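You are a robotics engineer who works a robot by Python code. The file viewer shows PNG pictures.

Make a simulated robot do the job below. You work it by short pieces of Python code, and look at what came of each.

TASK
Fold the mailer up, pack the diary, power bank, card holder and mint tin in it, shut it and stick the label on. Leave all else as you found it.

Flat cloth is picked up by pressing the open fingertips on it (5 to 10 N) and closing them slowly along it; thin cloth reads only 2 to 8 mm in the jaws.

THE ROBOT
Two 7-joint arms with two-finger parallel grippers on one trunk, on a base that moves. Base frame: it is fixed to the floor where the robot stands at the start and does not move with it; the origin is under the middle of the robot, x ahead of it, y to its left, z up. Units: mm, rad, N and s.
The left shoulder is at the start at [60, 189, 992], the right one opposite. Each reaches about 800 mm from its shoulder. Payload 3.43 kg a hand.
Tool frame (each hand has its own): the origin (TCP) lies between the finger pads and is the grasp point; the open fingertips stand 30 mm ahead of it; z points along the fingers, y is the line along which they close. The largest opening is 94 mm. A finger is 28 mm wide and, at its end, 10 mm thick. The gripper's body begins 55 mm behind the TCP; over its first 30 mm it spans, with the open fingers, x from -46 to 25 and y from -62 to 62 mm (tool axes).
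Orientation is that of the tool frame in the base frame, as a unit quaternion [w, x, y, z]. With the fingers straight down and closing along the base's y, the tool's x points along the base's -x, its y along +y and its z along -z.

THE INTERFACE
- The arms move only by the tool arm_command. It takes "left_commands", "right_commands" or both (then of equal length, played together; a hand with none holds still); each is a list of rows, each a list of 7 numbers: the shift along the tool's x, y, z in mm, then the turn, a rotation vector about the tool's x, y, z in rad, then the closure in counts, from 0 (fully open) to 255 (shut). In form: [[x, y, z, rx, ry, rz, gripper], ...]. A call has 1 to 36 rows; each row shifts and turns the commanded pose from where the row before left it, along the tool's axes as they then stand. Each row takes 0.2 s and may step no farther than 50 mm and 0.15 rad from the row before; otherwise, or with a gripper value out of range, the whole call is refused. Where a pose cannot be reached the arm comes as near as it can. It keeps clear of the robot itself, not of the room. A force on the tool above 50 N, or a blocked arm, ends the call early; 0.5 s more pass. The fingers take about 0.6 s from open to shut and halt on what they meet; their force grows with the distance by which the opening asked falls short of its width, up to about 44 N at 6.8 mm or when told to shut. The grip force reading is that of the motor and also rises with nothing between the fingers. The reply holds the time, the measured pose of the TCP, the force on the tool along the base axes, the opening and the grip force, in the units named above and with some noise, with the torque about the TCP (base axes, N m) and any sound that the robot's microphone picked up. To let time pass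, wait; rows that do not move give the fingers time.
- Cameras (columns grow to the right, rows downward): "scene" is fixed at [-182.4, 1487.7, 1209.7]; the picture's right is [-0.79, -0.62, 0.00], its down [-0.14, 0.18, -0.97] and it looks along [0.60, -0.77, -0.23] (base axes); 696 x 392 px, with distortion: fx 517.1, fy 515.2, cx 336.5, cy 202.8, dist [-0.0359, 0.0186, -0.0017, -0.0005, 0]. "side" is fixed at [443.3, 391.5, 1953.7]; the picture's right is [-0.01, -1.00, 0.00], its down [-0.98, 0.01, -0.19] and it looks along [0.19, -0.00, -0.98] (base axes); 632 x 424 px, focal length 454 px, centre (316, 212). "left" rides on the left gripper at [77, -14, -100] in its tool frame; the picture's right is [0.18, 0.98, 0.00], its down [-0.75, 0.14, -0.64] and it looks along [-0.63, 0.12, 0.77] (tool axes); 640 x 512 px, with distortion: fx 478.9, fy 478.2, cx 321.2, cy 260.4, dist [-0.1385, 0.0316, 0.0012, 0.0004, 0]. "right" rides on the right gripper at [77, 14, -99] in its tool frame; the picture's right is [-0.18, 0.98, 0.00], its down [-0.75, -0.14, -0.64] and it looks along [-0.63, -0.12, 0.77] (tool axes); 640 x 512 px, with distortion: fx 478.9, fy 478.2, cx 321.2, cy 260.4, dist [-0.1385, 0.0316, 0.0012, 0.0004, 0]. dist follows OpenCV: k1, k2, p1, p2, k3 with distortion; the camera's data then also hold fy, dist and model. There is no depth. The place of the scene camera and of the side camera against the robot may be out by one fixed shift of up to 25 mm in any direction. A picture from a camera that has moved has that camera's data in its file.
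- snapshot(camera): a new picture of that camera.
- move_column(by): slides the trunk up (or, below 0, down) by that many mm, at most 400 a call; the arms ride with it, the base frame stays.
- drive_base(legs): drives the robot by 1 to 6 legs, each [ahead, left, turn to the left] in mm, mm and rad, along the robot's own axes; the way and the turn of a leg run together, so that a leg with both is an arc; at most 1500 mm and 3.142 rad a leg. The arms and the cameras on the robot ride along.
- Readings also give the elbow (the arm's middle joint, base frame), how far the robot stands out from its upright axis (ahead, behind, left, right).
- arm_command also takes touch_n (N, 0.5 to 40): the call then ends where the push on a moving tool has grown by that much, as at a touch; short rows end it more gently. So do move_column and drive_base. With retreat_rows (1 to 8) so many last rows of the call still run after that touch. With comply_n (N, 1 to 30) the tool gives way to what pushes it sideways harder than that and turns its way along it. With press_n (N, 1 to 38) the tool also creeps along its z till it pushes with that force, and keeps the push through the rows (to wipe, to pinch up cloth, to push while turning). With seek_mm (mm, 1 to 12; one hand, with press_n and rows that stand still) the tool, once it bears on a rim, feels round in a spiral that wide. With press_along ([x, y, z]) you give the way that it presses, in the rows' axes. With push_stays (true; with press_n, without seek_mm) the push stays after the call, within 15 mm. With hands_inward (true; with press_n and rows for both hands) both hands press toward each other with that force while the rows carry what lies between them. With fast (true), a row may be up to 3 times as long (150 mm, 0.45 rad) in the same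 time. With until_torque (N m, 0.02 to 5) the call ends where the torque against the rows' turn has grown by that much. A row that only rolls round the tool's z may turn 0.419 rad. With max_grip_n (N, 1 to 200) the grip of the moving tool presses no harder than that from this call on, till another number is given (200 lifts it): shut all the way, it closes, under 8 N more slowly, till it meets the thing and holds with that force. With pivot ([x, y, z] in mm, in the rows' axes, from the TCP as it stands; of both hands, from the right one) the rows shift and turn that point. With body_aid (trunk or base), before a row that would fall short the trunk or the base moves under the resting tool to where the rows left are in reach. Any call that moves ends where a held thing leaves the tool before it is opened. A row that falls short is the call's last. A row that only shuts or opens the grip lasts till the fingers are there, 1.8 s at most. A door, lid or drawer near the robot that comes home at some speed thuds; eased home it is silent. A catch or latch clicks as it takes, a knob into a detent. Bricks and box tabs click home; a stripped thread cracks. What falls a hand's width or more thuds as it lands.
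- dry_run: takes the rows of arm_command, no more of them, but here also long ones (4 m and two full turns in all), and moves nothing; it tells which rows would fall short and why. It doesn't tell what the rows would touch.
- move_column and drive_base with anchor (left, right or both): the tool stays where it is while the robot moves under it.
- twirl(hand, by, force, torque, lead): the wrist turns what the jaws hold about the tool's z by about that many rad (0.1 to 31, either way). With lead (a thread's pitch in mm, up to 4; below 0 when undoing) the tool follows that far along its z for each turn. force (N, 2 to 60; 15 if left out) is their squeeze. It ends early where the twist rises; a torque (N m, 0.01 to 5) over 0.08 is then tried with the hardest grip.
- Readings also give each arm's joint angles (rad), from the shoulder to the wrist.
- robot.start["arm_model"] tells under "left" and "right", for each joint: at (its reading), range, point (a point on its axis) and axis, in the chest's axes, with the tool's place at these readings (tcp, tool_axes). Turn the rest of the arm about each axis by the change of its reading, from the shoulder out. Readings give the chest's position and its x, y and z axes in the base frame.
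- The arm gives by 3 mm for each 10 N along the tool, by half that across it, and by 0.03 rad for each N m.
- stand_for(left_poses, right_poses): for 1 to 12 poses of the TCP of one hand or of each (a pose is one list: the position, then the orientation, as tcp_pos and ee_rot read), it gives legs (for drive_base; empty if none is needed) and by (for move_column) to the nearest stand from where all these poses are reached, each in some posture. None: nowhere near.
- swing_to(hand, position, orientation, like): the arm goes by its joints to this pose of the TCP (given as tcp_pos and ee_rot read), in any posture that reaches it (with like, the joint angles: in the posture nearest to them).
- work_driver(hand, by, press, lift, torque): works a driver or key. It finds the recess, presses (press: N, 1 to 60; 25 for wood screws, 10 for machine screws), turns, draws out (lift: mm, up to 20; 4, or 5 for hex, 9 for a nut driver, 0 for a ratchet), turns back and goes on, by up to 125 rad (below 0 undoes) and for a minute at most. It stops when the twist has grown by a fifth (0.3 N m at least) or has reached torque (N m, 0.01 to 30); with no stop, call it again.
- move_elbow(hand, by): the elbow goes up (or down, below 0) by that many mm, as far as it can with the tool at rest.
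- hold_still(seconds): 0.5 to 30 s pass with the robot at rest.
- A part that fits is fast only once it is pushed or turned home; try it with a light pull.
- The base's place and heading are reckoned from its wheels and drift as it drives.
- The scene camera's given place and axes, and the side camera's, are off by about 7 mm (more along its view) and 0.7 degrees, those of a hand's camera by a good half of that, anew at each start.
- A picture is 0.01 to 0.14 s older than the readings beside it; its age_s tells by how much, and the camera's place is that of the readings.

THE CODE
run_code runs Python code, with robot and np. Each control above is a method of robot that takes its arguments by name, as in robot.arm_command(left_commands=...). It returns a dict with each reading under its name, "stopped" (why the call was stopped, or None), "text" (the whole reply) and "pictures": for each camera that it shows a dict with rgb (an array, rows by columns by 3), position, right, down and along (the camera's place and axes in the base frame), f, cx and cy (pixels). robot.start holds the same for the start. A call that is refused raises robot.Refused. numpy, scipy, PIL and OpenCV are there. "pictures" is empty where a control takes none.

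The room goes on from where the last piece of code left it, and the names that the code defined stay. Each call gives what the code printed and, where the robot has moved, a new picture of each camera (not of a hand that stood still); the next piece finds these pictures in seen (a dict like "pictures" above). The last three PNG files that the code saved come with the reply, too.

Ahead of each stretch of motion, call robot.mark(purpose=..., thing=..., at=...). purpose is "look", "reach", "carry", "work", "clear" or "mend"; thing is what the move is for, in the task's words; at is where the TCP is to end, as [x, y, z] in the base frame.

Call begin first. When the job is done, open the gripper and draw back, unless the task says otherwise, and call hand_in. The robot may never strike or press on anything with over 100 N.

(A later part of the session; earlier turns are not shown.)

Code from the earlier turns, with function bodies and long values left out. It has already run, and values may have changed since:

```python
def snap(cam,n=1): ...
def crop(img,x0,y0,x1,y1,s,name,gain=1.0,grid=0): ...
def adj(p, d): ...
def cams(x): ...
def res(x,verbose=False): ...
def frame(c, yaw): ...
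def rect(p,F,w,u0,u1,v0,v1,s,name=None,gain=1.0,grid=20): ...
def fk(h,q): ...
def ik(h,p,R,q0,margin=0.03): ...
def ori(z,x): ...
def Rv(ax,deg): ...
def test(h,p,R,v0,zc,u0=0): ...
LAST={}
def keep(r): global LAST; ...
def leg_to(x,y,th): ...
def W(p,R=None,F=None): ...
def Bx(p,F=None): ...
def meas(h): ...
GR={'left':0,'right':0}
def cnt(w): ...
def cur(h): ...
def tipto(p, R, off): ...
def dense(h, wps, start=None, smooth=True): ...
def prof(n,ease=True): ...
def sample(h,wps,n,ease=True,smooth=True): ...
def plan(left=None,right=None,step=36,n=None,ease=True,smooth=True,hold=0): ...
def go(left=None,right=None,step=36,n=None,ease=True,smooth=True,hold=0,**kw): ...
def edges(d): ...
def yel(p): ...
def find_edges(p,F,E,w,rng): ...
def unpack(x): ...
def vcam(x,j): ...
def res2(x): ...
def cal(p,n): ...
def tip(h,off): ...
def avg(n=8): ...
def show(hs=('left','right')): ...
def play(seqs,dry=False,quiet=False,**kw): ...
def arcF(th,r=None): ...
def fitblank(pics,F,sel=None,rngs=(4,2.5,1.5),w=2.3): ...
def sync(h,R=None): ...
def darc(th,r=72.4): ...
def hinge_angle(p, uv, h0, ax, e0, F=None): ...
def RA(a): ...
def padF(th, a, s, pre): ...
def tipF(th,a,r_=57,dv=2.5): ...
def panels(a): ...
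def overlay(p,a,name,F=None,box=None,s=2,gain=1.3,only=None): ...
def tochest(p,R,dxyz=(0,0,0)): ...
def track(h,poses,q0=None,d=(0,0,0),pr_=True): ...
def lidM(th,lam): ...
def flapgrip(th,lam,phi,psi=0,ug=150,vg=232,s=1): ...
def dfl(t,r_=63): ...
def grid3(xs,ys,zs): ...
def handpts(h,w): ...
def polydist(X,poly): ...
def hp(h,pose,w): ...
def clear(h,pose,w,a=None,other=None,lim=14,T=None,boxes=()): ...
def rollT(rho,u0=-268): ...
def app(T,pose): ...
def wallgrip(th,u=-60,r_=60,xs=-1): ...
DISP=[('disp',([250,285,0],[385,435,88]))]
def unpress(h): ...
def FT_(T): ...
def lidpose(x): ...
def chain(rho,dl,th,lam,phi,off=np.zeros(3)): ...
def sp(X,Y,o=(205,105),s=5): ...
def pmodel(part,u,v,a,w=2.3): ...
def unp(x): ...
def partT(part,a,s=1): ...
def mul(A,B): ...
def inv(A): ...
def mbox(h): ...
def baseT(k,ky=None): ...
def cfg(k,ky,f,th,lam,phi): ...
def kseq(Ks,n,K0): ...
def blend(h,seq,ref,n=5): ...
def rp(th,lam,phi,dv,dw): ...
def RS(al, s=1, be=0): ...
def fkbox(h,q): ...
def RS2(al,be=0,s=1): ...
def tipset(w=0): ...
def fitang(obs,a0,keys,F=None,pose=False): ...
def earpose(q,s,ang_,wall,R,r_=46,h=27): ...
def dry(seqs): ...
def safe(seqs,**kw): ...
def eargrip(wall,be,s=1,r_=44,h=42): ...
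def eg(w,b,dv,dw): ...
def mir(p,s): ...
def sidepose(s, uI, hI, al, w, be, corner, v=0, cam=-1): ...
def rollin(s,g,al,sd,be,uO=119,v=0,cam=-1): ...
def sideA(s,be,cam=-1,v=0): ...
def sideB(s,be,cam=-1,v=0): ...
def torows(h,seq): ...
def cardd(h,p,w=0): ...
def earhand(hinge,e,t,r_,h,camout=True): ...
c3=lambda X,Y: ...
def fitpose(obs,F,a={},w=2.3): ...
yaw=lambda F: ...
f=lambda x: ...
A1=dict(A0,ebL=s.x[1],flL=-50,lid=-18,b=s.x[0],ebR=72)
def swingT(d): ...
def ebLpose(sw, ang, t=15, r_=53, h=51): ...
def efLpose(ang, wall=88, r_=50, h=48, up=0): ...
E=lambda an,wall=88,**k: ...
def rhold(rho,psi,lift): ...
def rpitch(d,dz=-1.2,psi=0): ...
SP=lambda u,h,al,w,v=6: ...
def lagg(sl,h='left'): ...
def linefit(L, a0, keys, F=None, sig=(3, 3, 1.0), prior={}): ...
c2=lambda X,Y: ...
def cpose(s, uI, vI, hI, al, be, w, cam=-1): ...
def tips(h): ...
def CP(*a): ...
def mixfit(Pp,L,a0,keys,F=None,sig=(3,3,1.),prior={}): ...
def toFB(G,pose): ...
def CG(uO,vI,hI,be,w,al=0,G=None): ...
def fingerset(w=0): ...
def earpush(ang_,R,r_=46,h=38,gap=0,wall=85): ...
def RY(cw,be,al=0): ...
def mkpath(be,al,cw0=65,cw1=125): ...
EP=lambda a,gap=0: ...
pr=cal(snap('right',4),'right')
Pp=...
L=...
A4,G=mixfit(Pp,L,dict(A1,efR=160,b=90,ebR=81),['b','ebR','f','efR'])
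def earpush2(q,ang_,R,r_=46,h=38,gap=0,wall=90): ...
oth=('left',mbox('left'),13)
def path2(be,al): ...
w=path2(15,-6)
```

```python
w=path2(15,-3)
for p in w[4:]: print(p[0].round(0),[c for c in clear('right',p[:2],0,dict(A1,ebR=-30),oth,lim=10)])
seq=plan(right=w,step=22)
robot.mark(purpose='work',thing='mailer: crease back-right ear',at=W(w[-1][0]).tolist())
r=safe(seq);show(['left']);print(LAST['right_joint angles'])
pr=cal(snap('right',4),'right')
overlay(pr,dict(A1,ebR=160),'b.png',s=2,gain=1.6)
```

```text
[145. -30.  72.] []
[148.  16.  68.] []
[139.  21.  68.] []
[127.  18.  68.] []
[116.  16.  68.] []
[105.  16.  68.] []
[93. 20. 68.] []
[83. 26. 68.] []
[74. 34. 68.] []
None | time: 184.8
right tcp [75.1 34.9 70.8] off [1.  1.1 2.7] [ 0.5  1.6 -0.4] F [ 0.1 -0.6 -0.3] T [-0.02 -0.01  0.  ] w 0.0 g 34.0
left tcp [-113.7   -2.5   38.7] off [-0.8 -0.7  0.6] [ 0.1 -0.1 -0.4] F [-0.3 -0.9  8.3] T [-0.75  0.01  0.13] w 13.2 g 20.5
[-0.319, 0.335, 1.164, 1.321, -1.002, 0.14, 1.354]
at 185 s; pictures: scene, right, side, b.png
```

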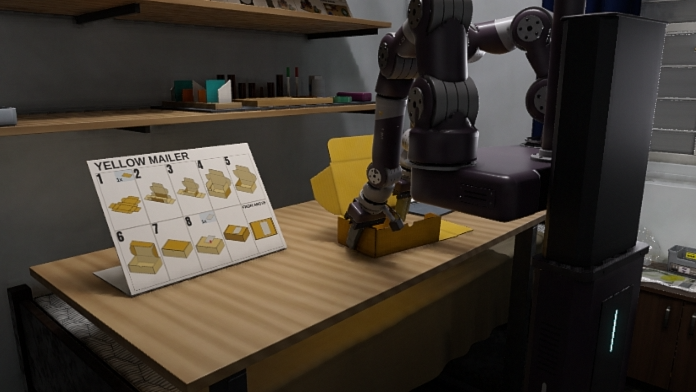

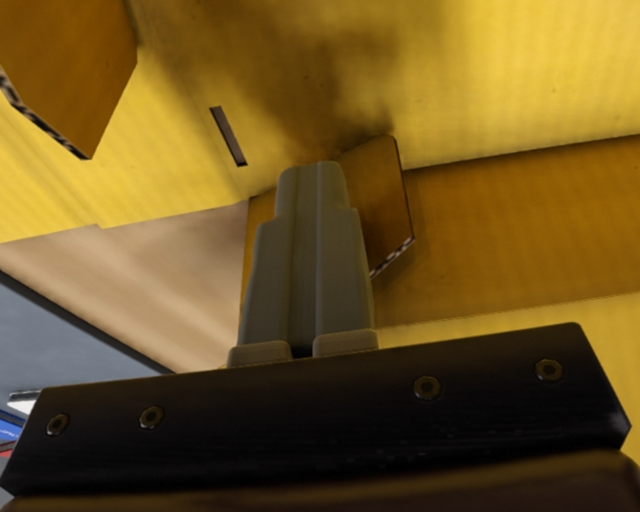

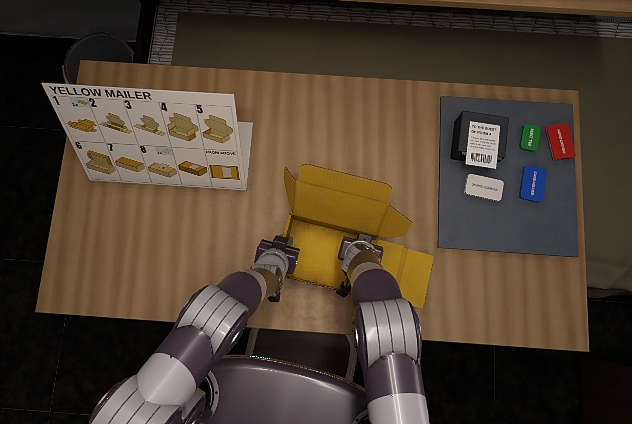

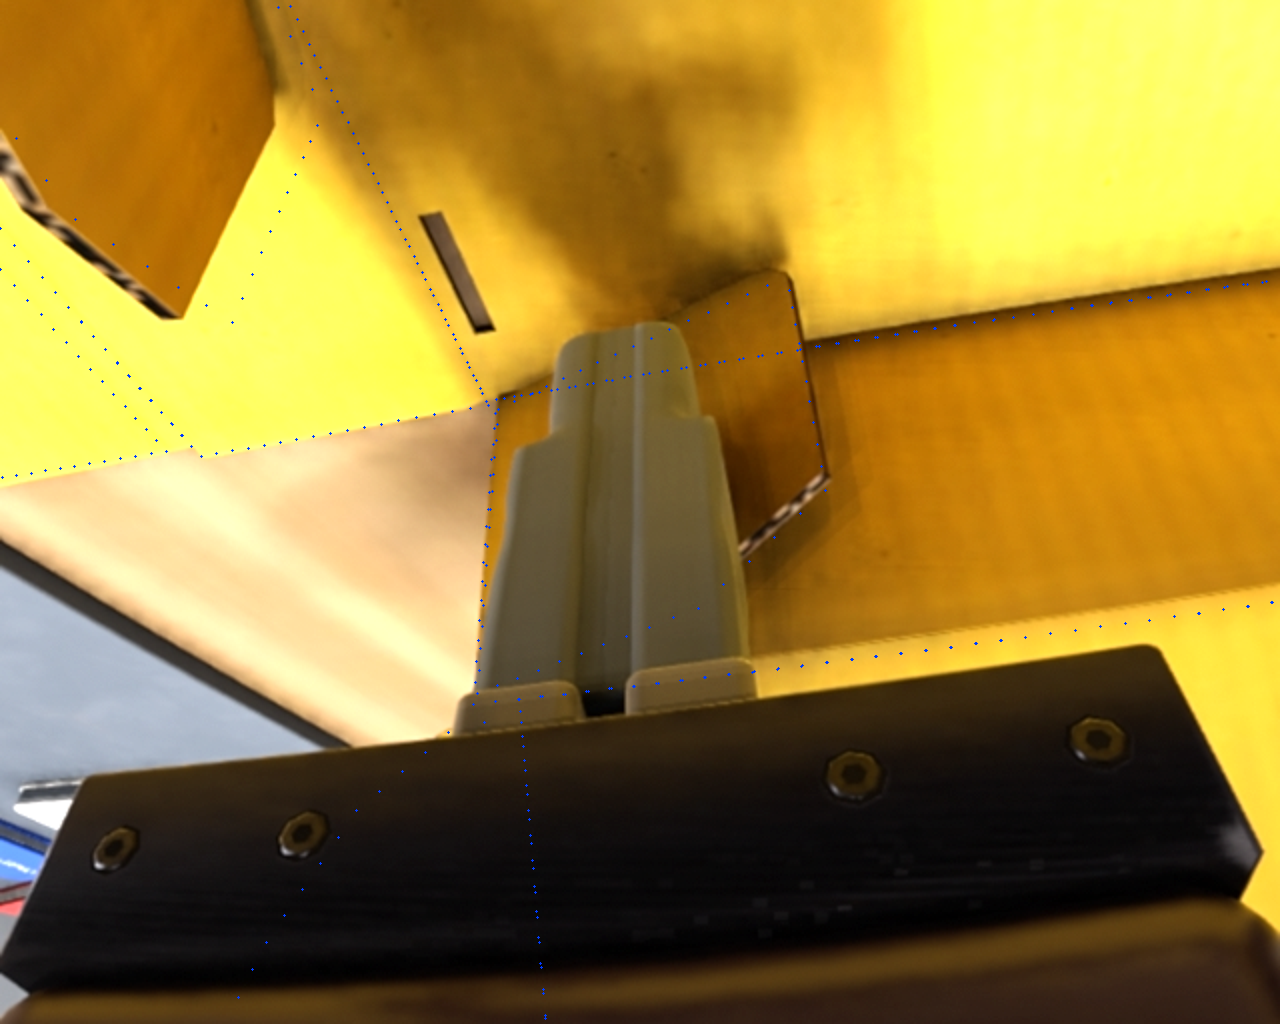

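```python
RB=RY(180,15,-3)
r=play({'right':[earpush2(1,a,RB) for a in(164,168,171,174)]},touch_n=5)
r=keep(robot.hold_still(seconds=1.0));show()
pr=cal(snap('right',4),'right')
overlay(pr,dict(A1,ebR=173,efR=83),'b.png',s=2,gain=1.6)
```

```text
None | time: 186.0
right tcp [67.3 48.5 71.2] off [-0.1  3.2  3.1] [ 0.5  1.6 -0.3] F [ 0.8 -1.  -0.8] T [-0.06 -0.06 -0.03] w 0.0 g 34.5
left tcp [-114.2   -1.8   38.6] off [-1.3 -0.   0.5] [ 0.1 -0.1 -0.1] Fm [-0.9 -0.7  9.9] T [-0.79 -0.01  0.23] w 13.2 g 20.4
right tcp [67.3 48.3 71. ] off [0.  2.9 2.9] [ 0.5  1.6 -0.4] Fm [ 1.  -1.  -0.4] T [-0.04  0.01  0.  ] w 0.0 g 34.2
at 187 s; pictures: scene, right, side, b.png
```

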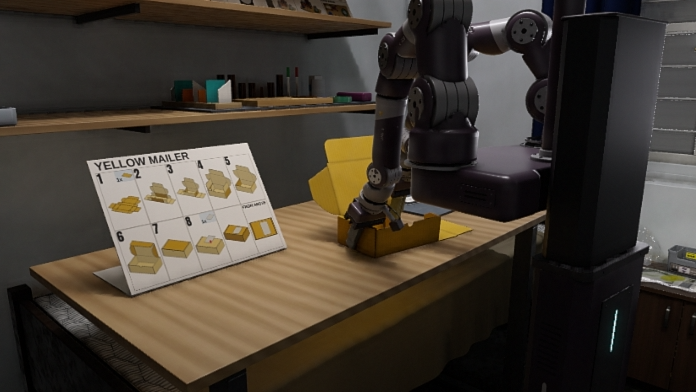

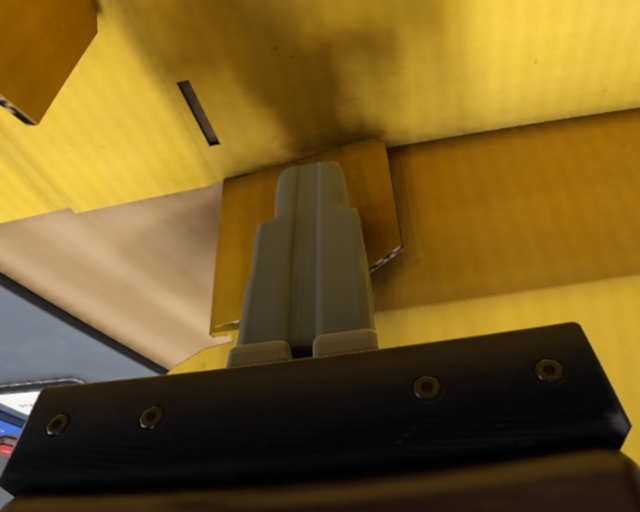

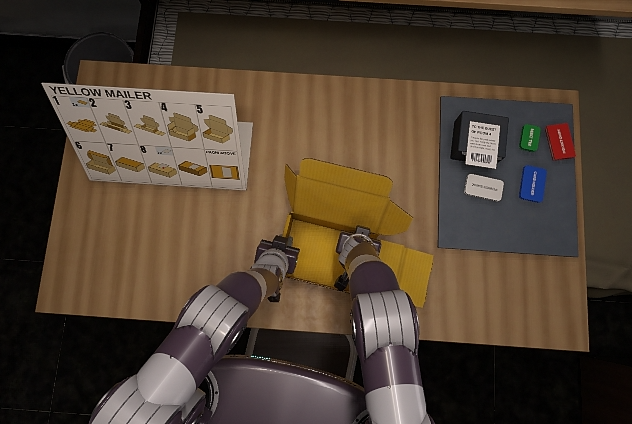

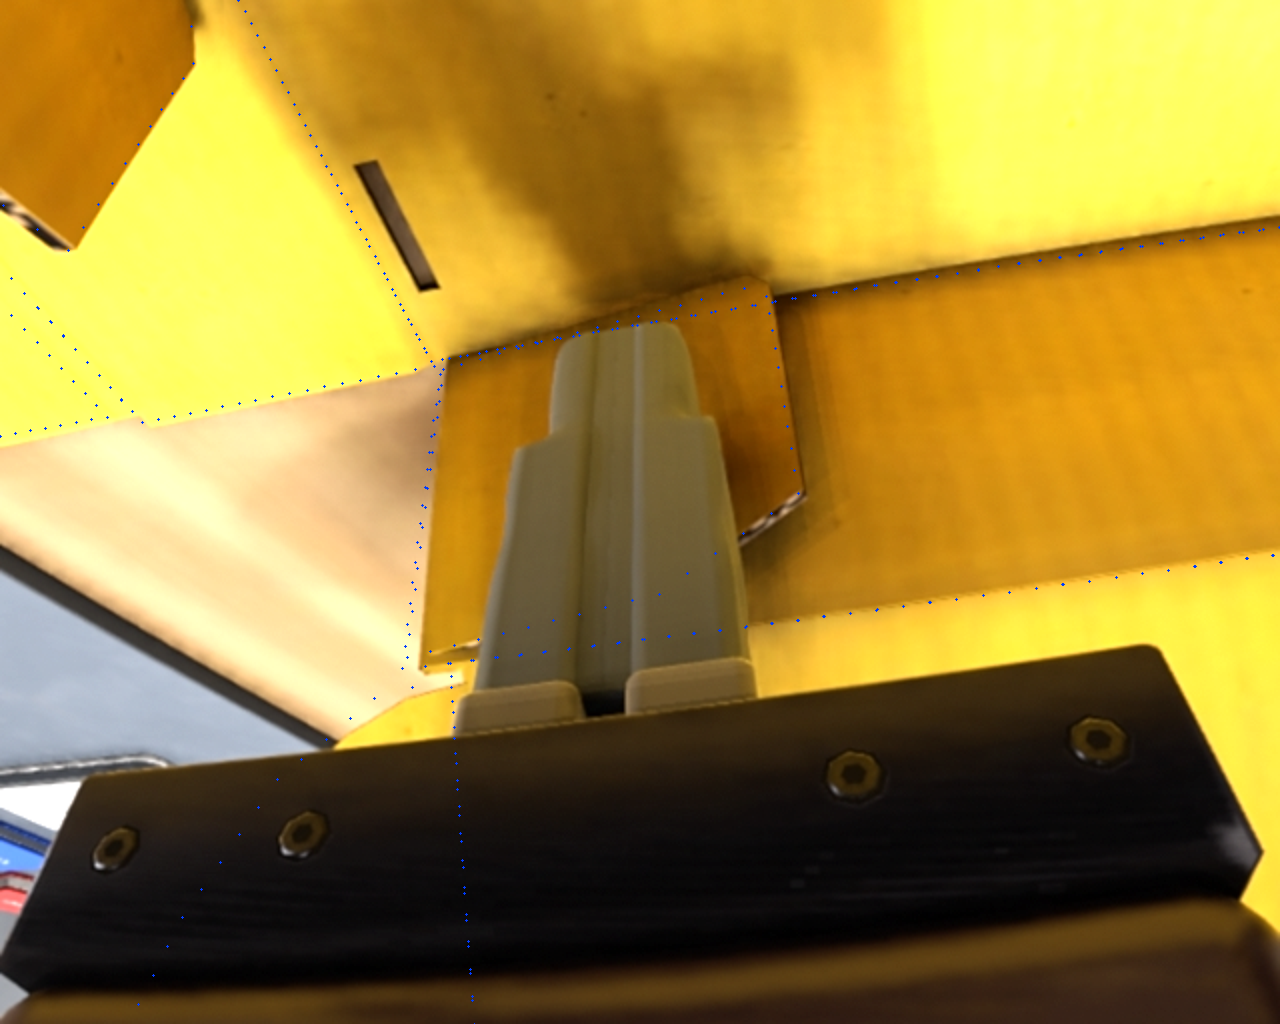

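```python
sync('right');hL=cur('left')
def lhold(rho,lift): p,S=app(rollT(rho,-116.01),hL);return p+[0,0,lift],S,255
pre=sidepose(1,285,25,42,0,10,10,v=2)
wr=[earpush2(1,a,RY(180,15,-3+3*(170-a)/75)) for a in(160,140,120,100)]+[(np.array([150,12,80.]),RS(4,1,13),255),(np.array([222,2,125.]),RS(21,1,10),255),(np.array([305,-5,112.]),RS(38,1,10),255),(np.array([324,-3,66.]),pre[1],255),pre]
sr=plan(right=wr,step=32)['right'];n=len(sr)
k=7;xs=np.r_[np.zeros(n-k),prof(k)]
sl=[lhold(7.5*x,5*x) for x in xs]
A1.update(ebR=88,efR=83,b=88)
for p,x in zip(sr,xs): print(p[0].round(0),round(x,2),clear('right',p[:2],0,A1,('left',lhold(7.5*x,5*x)[:2],13),lim=12,T=rollT(7.5*x,-116.01),boxes=DISP))
print(dry({'left':sl,'right':sr}));_=track('right',wr)
```

```text
[71. 39. 69.] 0.0 []
[84. 25. 68.] 0.0 []
[113.  17.  68.] 0.0 ['f+/ebR 1', 'f-/ebR 1']
[141.  14.  75.] 0.0 ['f+/ebR 10']
[166.   9.  90.] 0.0 []
[189.   6. 110.] 0.0 []
[212.   3. 124.] 0.0 []
[239.   0. 124.] 0.07 []
[271.  -3. 121.] 0.2 []
[298.  -5. 115.] 0.4 []
[315.  -5. 100.] 0.6 []
[324.  -3.  67.] 0.8 []
[319.  -2.  49.] 0.93 []
[313.  -1.  40.] 1.0 ['f-/table 9']
True
[-0.33  0.37  1.13  1.33 -0.99  0.16  1.34] 0.0
[-0.29  0.28  1.23  1.33 -1.04  0.13  1.35] 0.0
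[-0.23  0.22  1.29  1.33 -1.07  0.1   1.33] 0.0
[-0.17  0.22  1.29  1.35 -1.1   0.06  1.3 ] 0.0
[-0.03  0.3   1.06  1.57 -1.21 -0.06  1.27] 0.0
[ 0.39  0.45  0.66  1.81 -2.   -0.45  1.67] 0.0
[ 0.72  0.75  0.52  1.55 -2.32 -0.87  1.67] 0.0
[ 0.77  0.96  0.48  1.37 -2.35 -0.95  1.65] 0.0
[ 0.75  1.03  0.5   1.33 -2.3  -0.92  1.62] 0.0
at 187 s; pictures: scene, side
```

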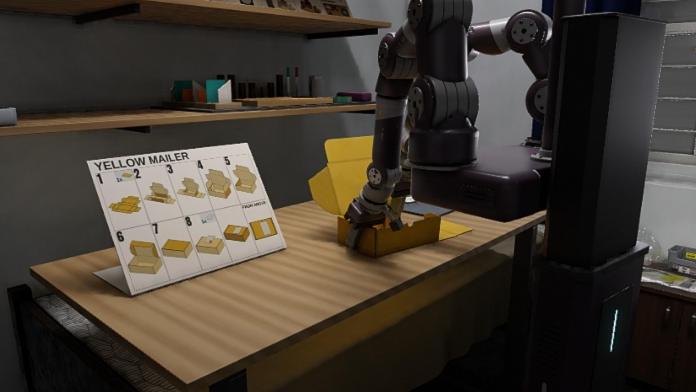

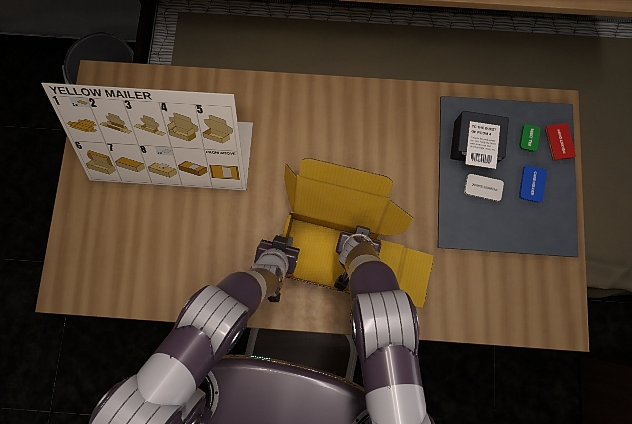

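```python
robot.mark(purpose='reach',thing='mailer: right side panel',at=W(pre[0]).tolist())
r=play({'left':sl,'right':sr});print(LAST['right_joint angles'])
sd=cal(snap('side',3),'side');pr=cal(snap('right',3),'right');sc=cal(snap('scene',3),'scene')
FR=FT_(rollT(7.5,-116.01))
overlay(pr,A1,'a.png',s=2,F=FR)
overlay(sd,A1,'b.png',box=(260,150,460,330),s=5,F=FR)
```

```text
None | time: 190.7
left tcp [-116.6   -3.6   39.3] off [ 1.2 -1.8 -3.9] [ 1.2  0.2 -0.5] F [0.1 0.5 0.4] T [-0.09  0.11  0.01] w 13.2 g 20.7
right tcp [310.4  -0.5  40.3] off [-2.1  0.2 -0. ] [0.2 0.2 0.2] F [-0.2 -0.5 -0.7] T [ 0.02 -0.03  0.03] w 0.0 g 34.7
[0.75, 1.119, 0.297, 1.489, -2.278, -0.89, 1.573]
at 191 s; pictures: scene, right, left, side, a.png, b.png
```

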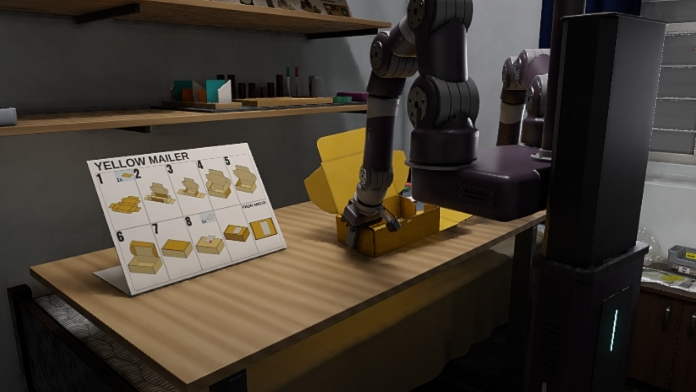

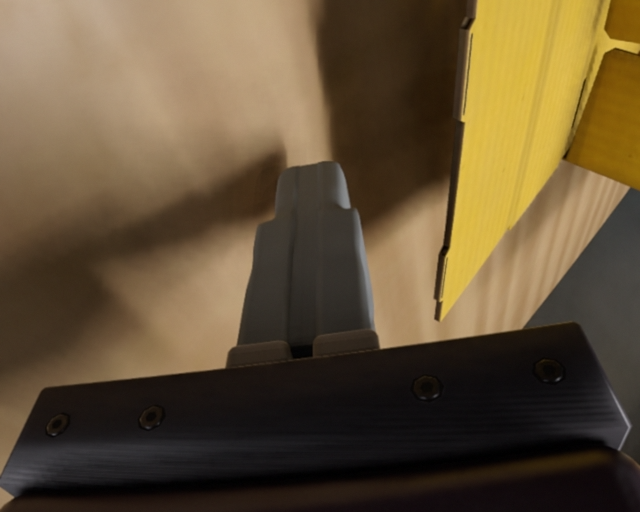

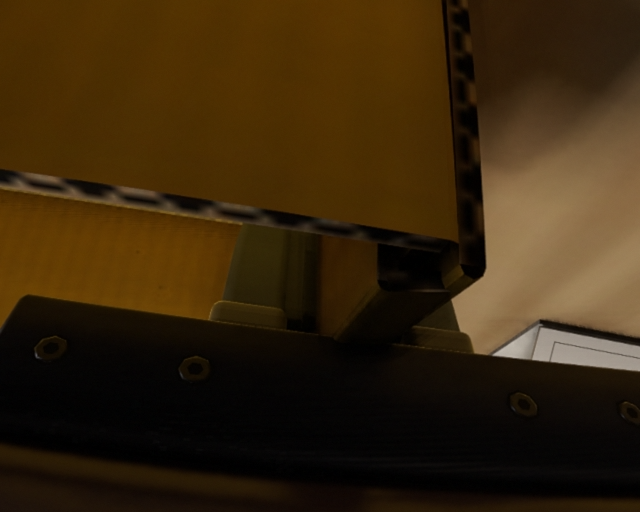

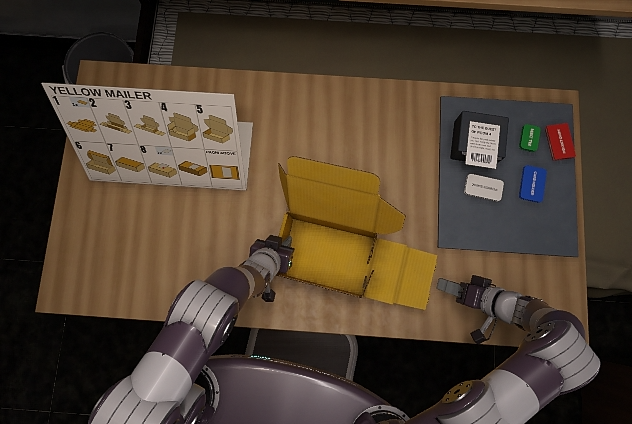

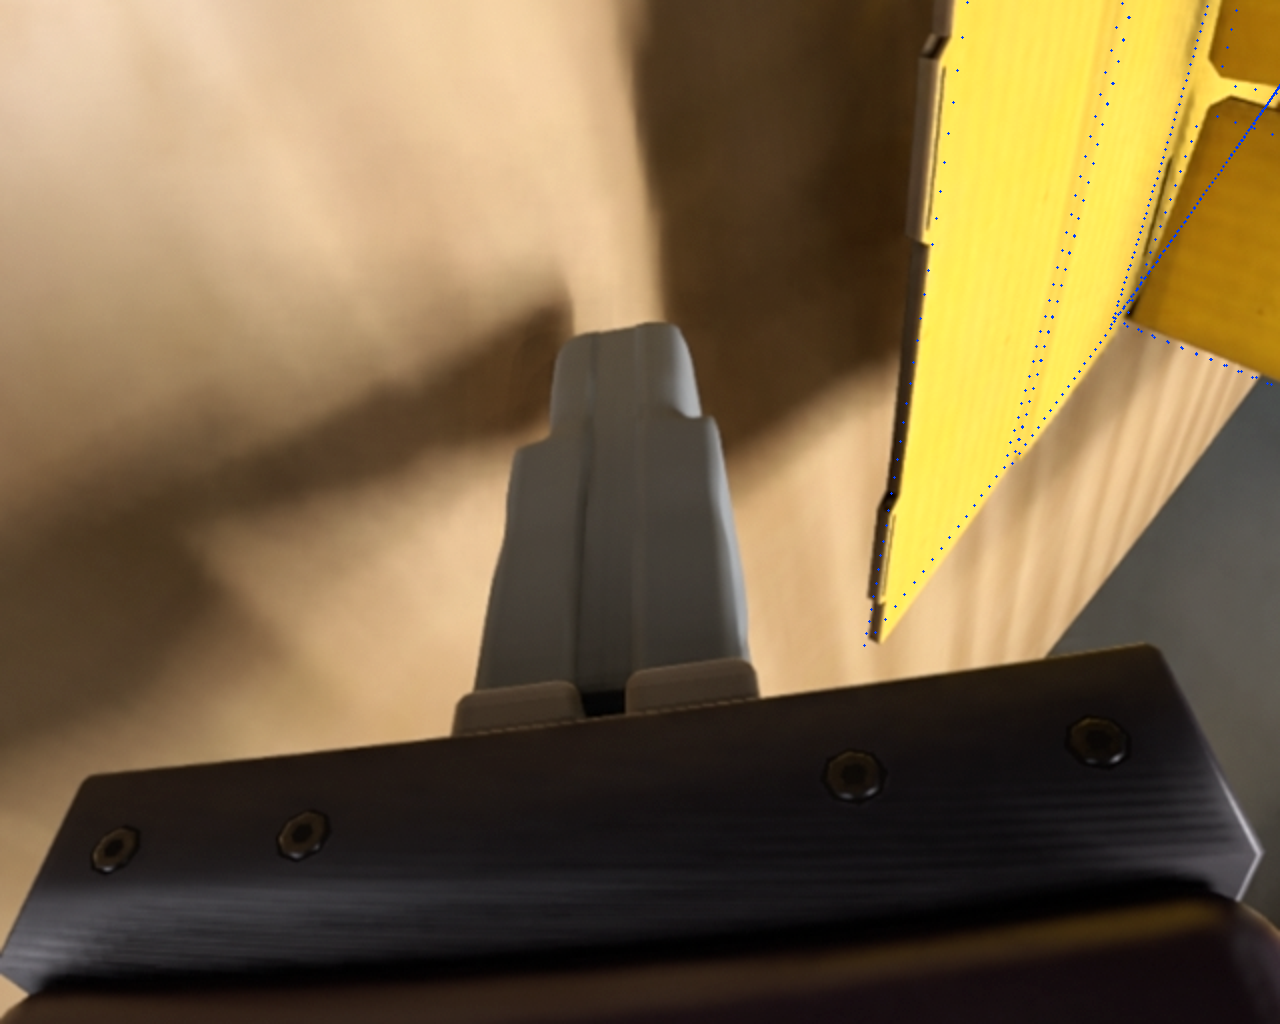

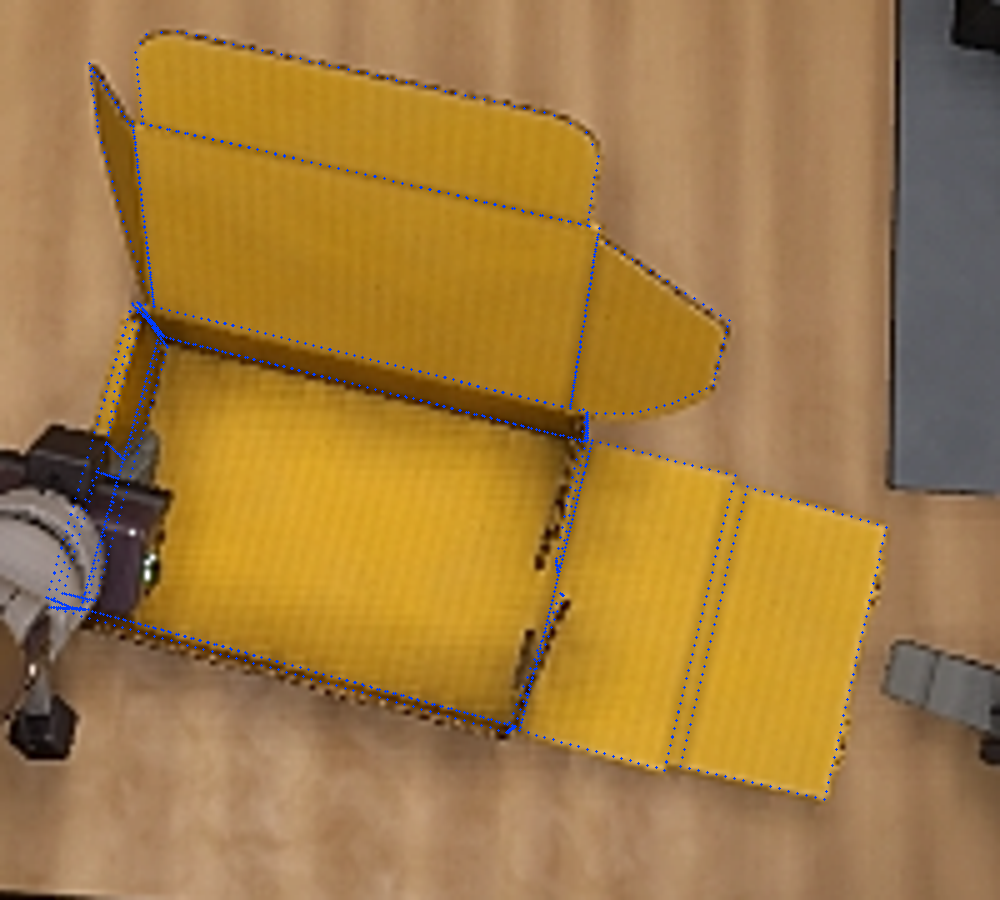

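```python
SPr=lambda u,h,al,w,v=2: sidepose(1,u+1.5,h,al,w,10,10,v=v)
s1=plan(right=[SPr(240,27,42,0)],step=22)['right']
xs=1-prof(6)
sl=[lhold(7.5,5)]*len(s1)+[lhold(7.5*x,5*x) for x in xs]
sr=s1+[SPr(240-20*t**1.5,27+43*t,42,0) for t in np.linspace(0,1,7)[1:]]+[SPr(212,81,42,0),SPr(203,90,42,0),SPr(194,98,42,0)]
sl+=[sl[-1]]*3
robot.mark(purpose='work',thing='mailer: raise right side wall',at=W(sr[-1][0]).tolist())
r=safe({'left':sl,'right':sr})
sd=cal(snap('side',3),'side');pr=cal(snap('right',3),'right')
A1.update(oR=43,sR=5,iR=10,ebR=94)
overlay(pr,A1,'a.png',s=2)
overlay(sd,A1,'b.png',box=(260,150,460,330),s=5)
```

```text
None | time: 193.3
left tcp [-113.1   -3.1   37. ] off [-0.3 -1.3 -1.1] [ 0.  -0.2 -0.7] F [-5.2  0.4 13.2] T [-0.93 -0.02 -0.22] w 13.2 g 20.3
right tcp [222.8  -3.6 112.8] off [-0.2 -2.9 -0.5] [0.2 0.1 0.1] F [ 0.7 -1.8  0.5] T [-0.   -0.03 -0.01] w 0.0 g 34.1
at 193 s; pictures: scene, right, left, side, a.png, b.png
```

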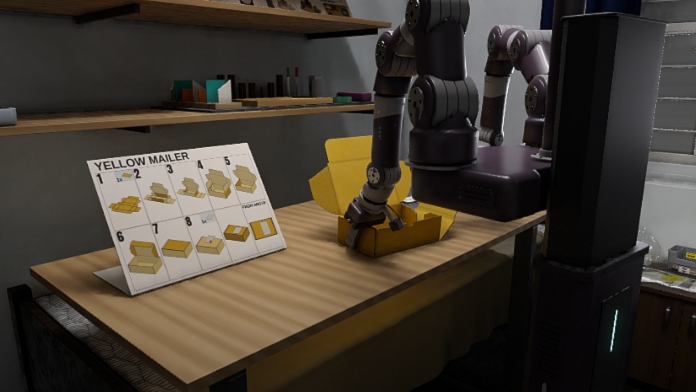

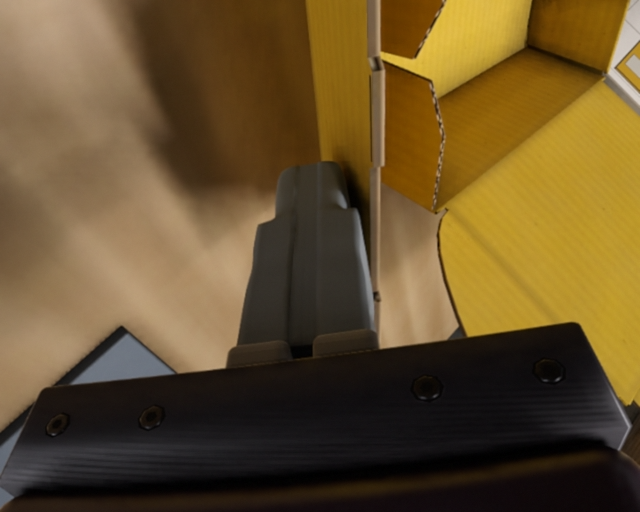

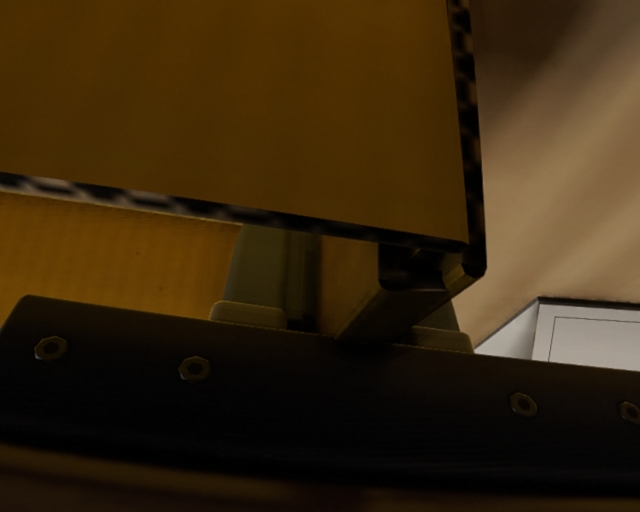

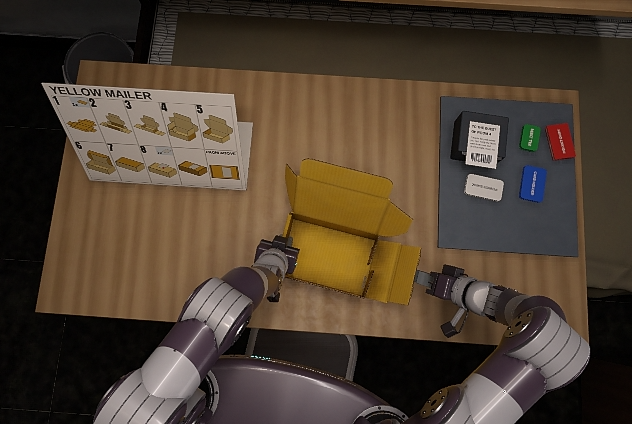

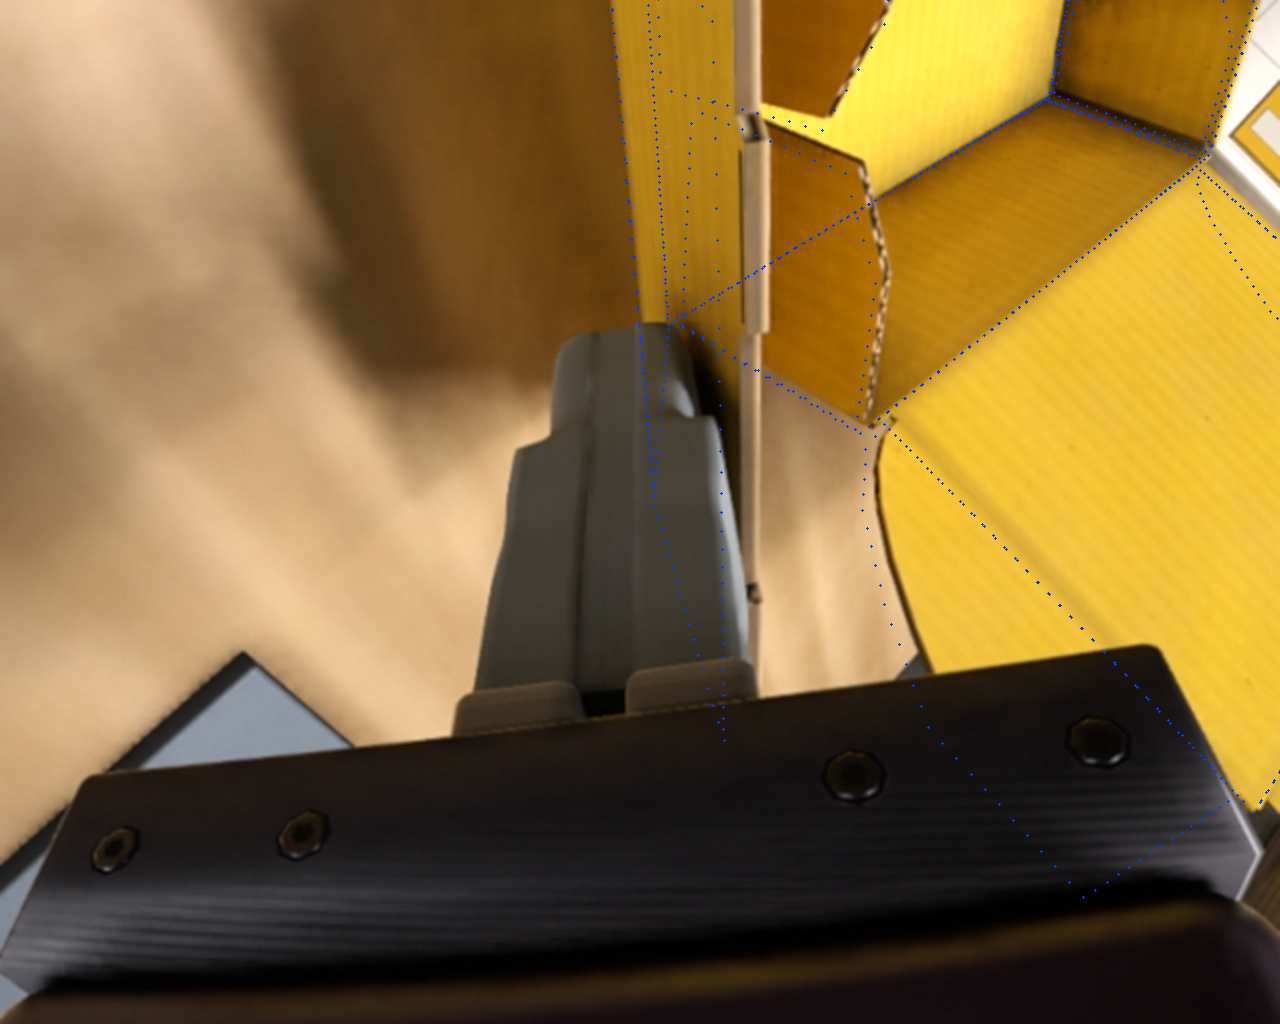

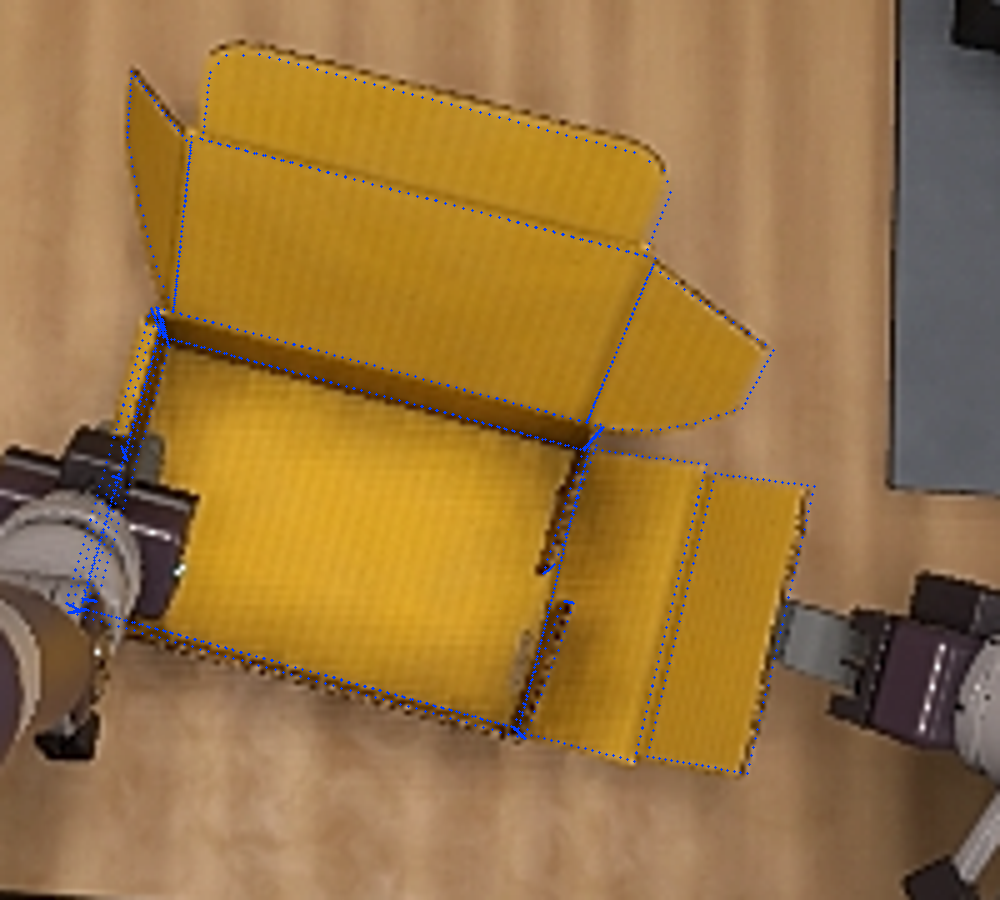

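```python
SPr=lambda u,h,al,w,v=3: sidepose(1,u-1.5,h,al,w,10,10,v=v)
sr=lagg(plan(right=[SPr(176,109,41,18),SPr(150,120,40,44),SPr(112,125,38,58),SPr(98,123,37,58)],n=8)['right'],'right')
robot.mark(purpose='work',thing='mailer: raise right side wall',at=W(sr[-1][0]).tolist())
r=safe({'right':sr});show(['left'])
sd=cal(snap('side',3),'side');pr=cal(snap('right',3),'right')
A1.update(oR=87,sR=8,iR=24,efR=90)
overlay(pr,A1,'a.png',s=2)
overlay(sd,A1,'b.png',box=(260,150,460,330),s=5)
```

```text
None | time: 195.4
right tcp [146.1  -0.4 125.7] off [ 0.4 -3.3  2.2] [0.2 0.2 0.3] F [2.7 0.8 0.5] T [-0.01  0.03  0.03] w 58.2 g 0.0
left tcp [-112.8   -3.    36.9] off [ 0.  -1.2 -1.2] [-0.1 -0.3 -0.8] F [-2.6 -1.2 12.1] T [-0.98  0.01 -0.19] w 13.2 g 21.1
at 195 s; pictures: scene, right, side, a.png, b.png
```

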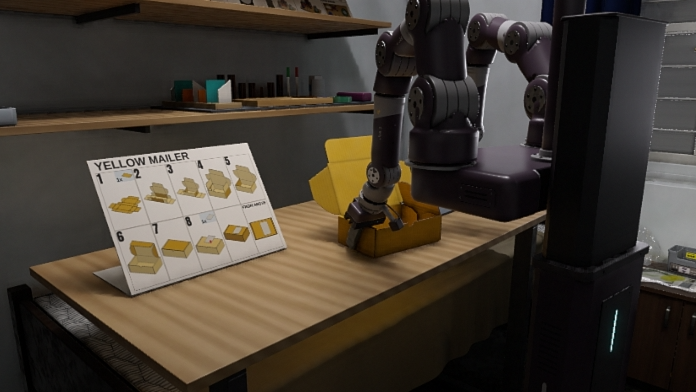

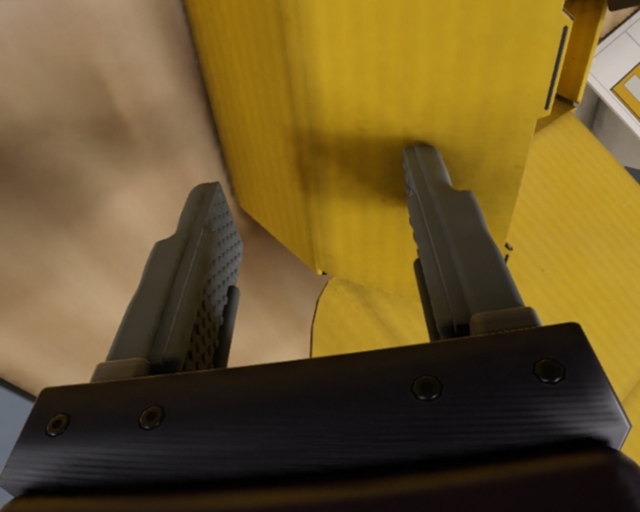

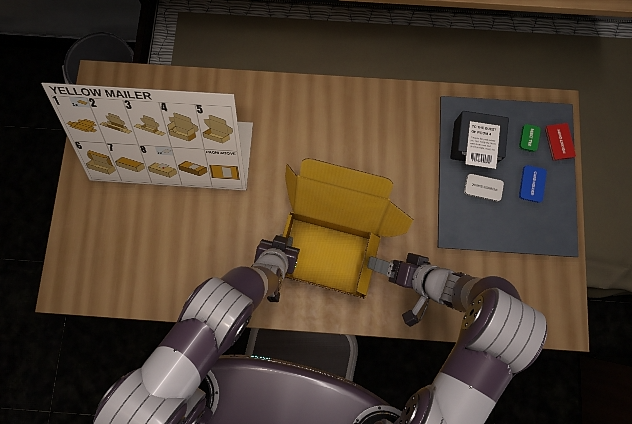

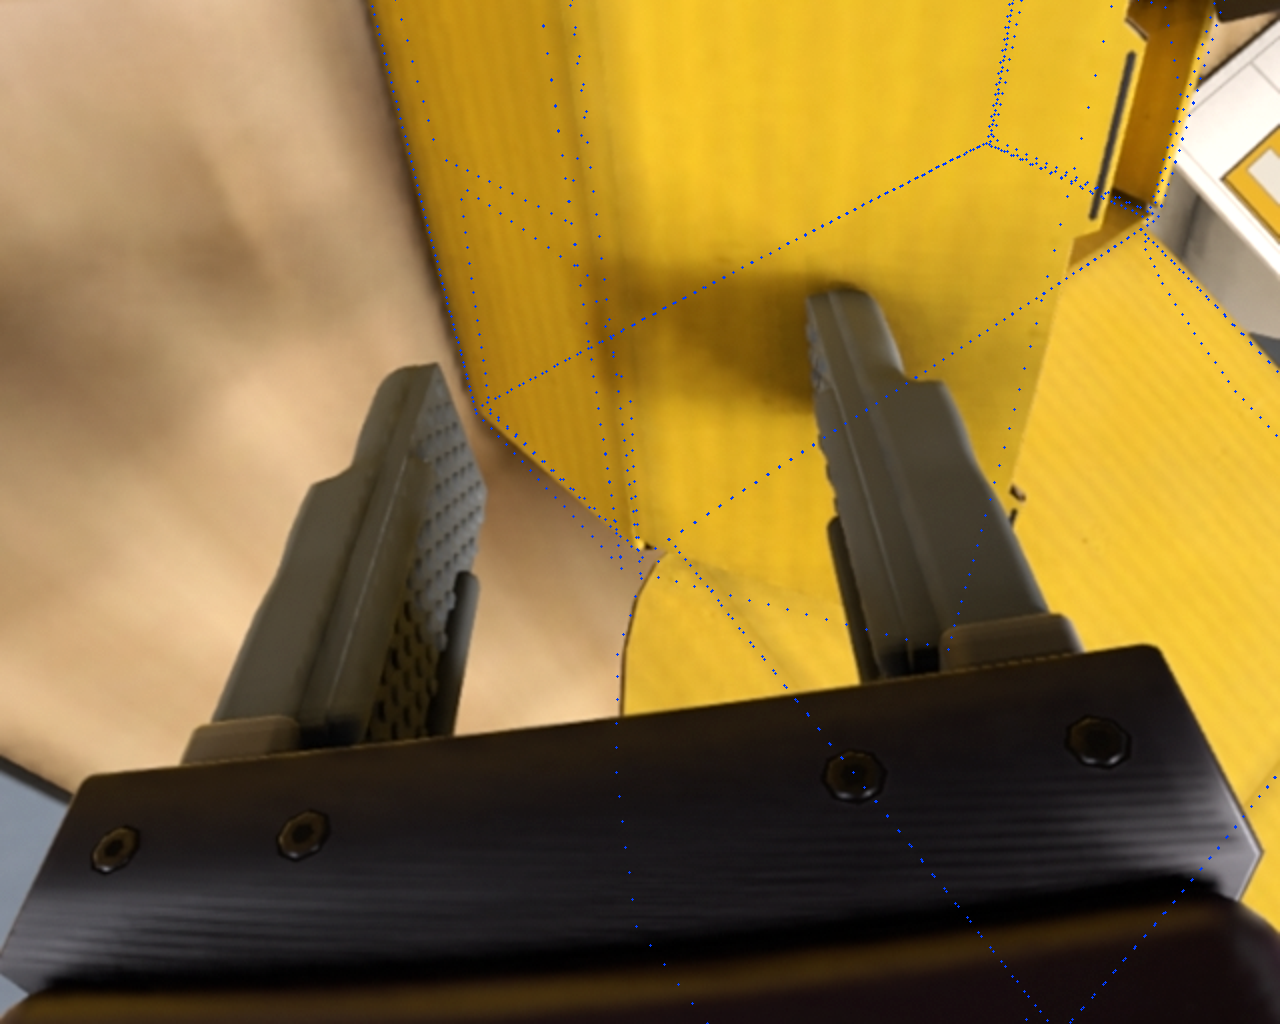

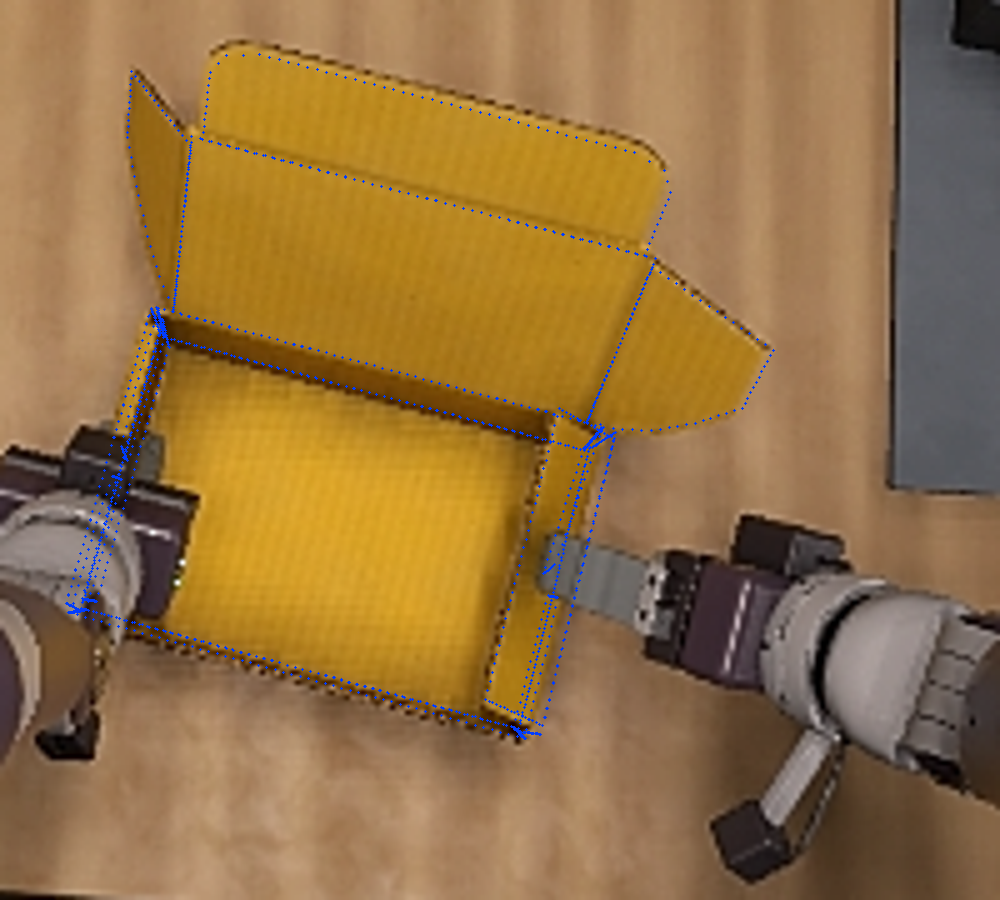

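```python
dR=np.array([-1.0,3,0])
def CR(*a): p,R,g=cpose(1,*a);return p+dR,R,g
g58=GR['right']
wp=[SPr(80,113,35,58,v=6),SPr(66,98,31,58,v=9),CR(67.5,0,76,25,10,58),CR(64.5,2,58,15,12,58),CR(63.5,3,48,8,14,58)]
sr=[(p,R,g58) for p,R,g in plan(right=wp,n=14)['right']]
for p in wp: print(p[0].round(0),[c for c in clear('right',p[:2],58,dict(A1,oR=90,sR=90,iR=90),('left',mbox('left'),13),lim=10) if c[0]!='f'])
robot.mark(purpose='work',thing='mailer: fold right inner wall over the ears',at=W(sr[-1][0]).tolist())
r=safe({'right':sr});show(['left']);tips('right')
sd=cal(snap('side',3),'side');pr=cal(snap('right',3),'right')
A1.update(oR=90,sR=20,iR=102,efR=90)
overlay(pr,A1,'a.png',s=2)
```

```text
[128.   6. 115.] []
[113.   8. 104.] []
[105.  14.  93.] []
[99. 14. 82.] []
[95. 13. 76.] []
None | time: 198.6
right tcp [94.4 10.  78. ] off [-1.  -3.4  1.7] [0.2 0.2 0.3] F [-0.4  0.3  3.3] T [ 0.02  0.11 -0.01] w 58.1 g 0.3
left tcp [-113.1   -2.8   36.5] off [-0.3 -1.  -1.6] [-0.3 -0.2 -0.5] F [-0.6  0.8 11.8] T [-1.07  0.04 -0.05] w 13.2 g 20.0
[array([118.7,  32. ,  48.6]), array([118.8,   4.8,  41.8])]
[array([61.2, 29.7, 56.7]), array([61.4,  2.5, 49.8])]
at 199 s; pictures: scene, right, side, a.png
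```

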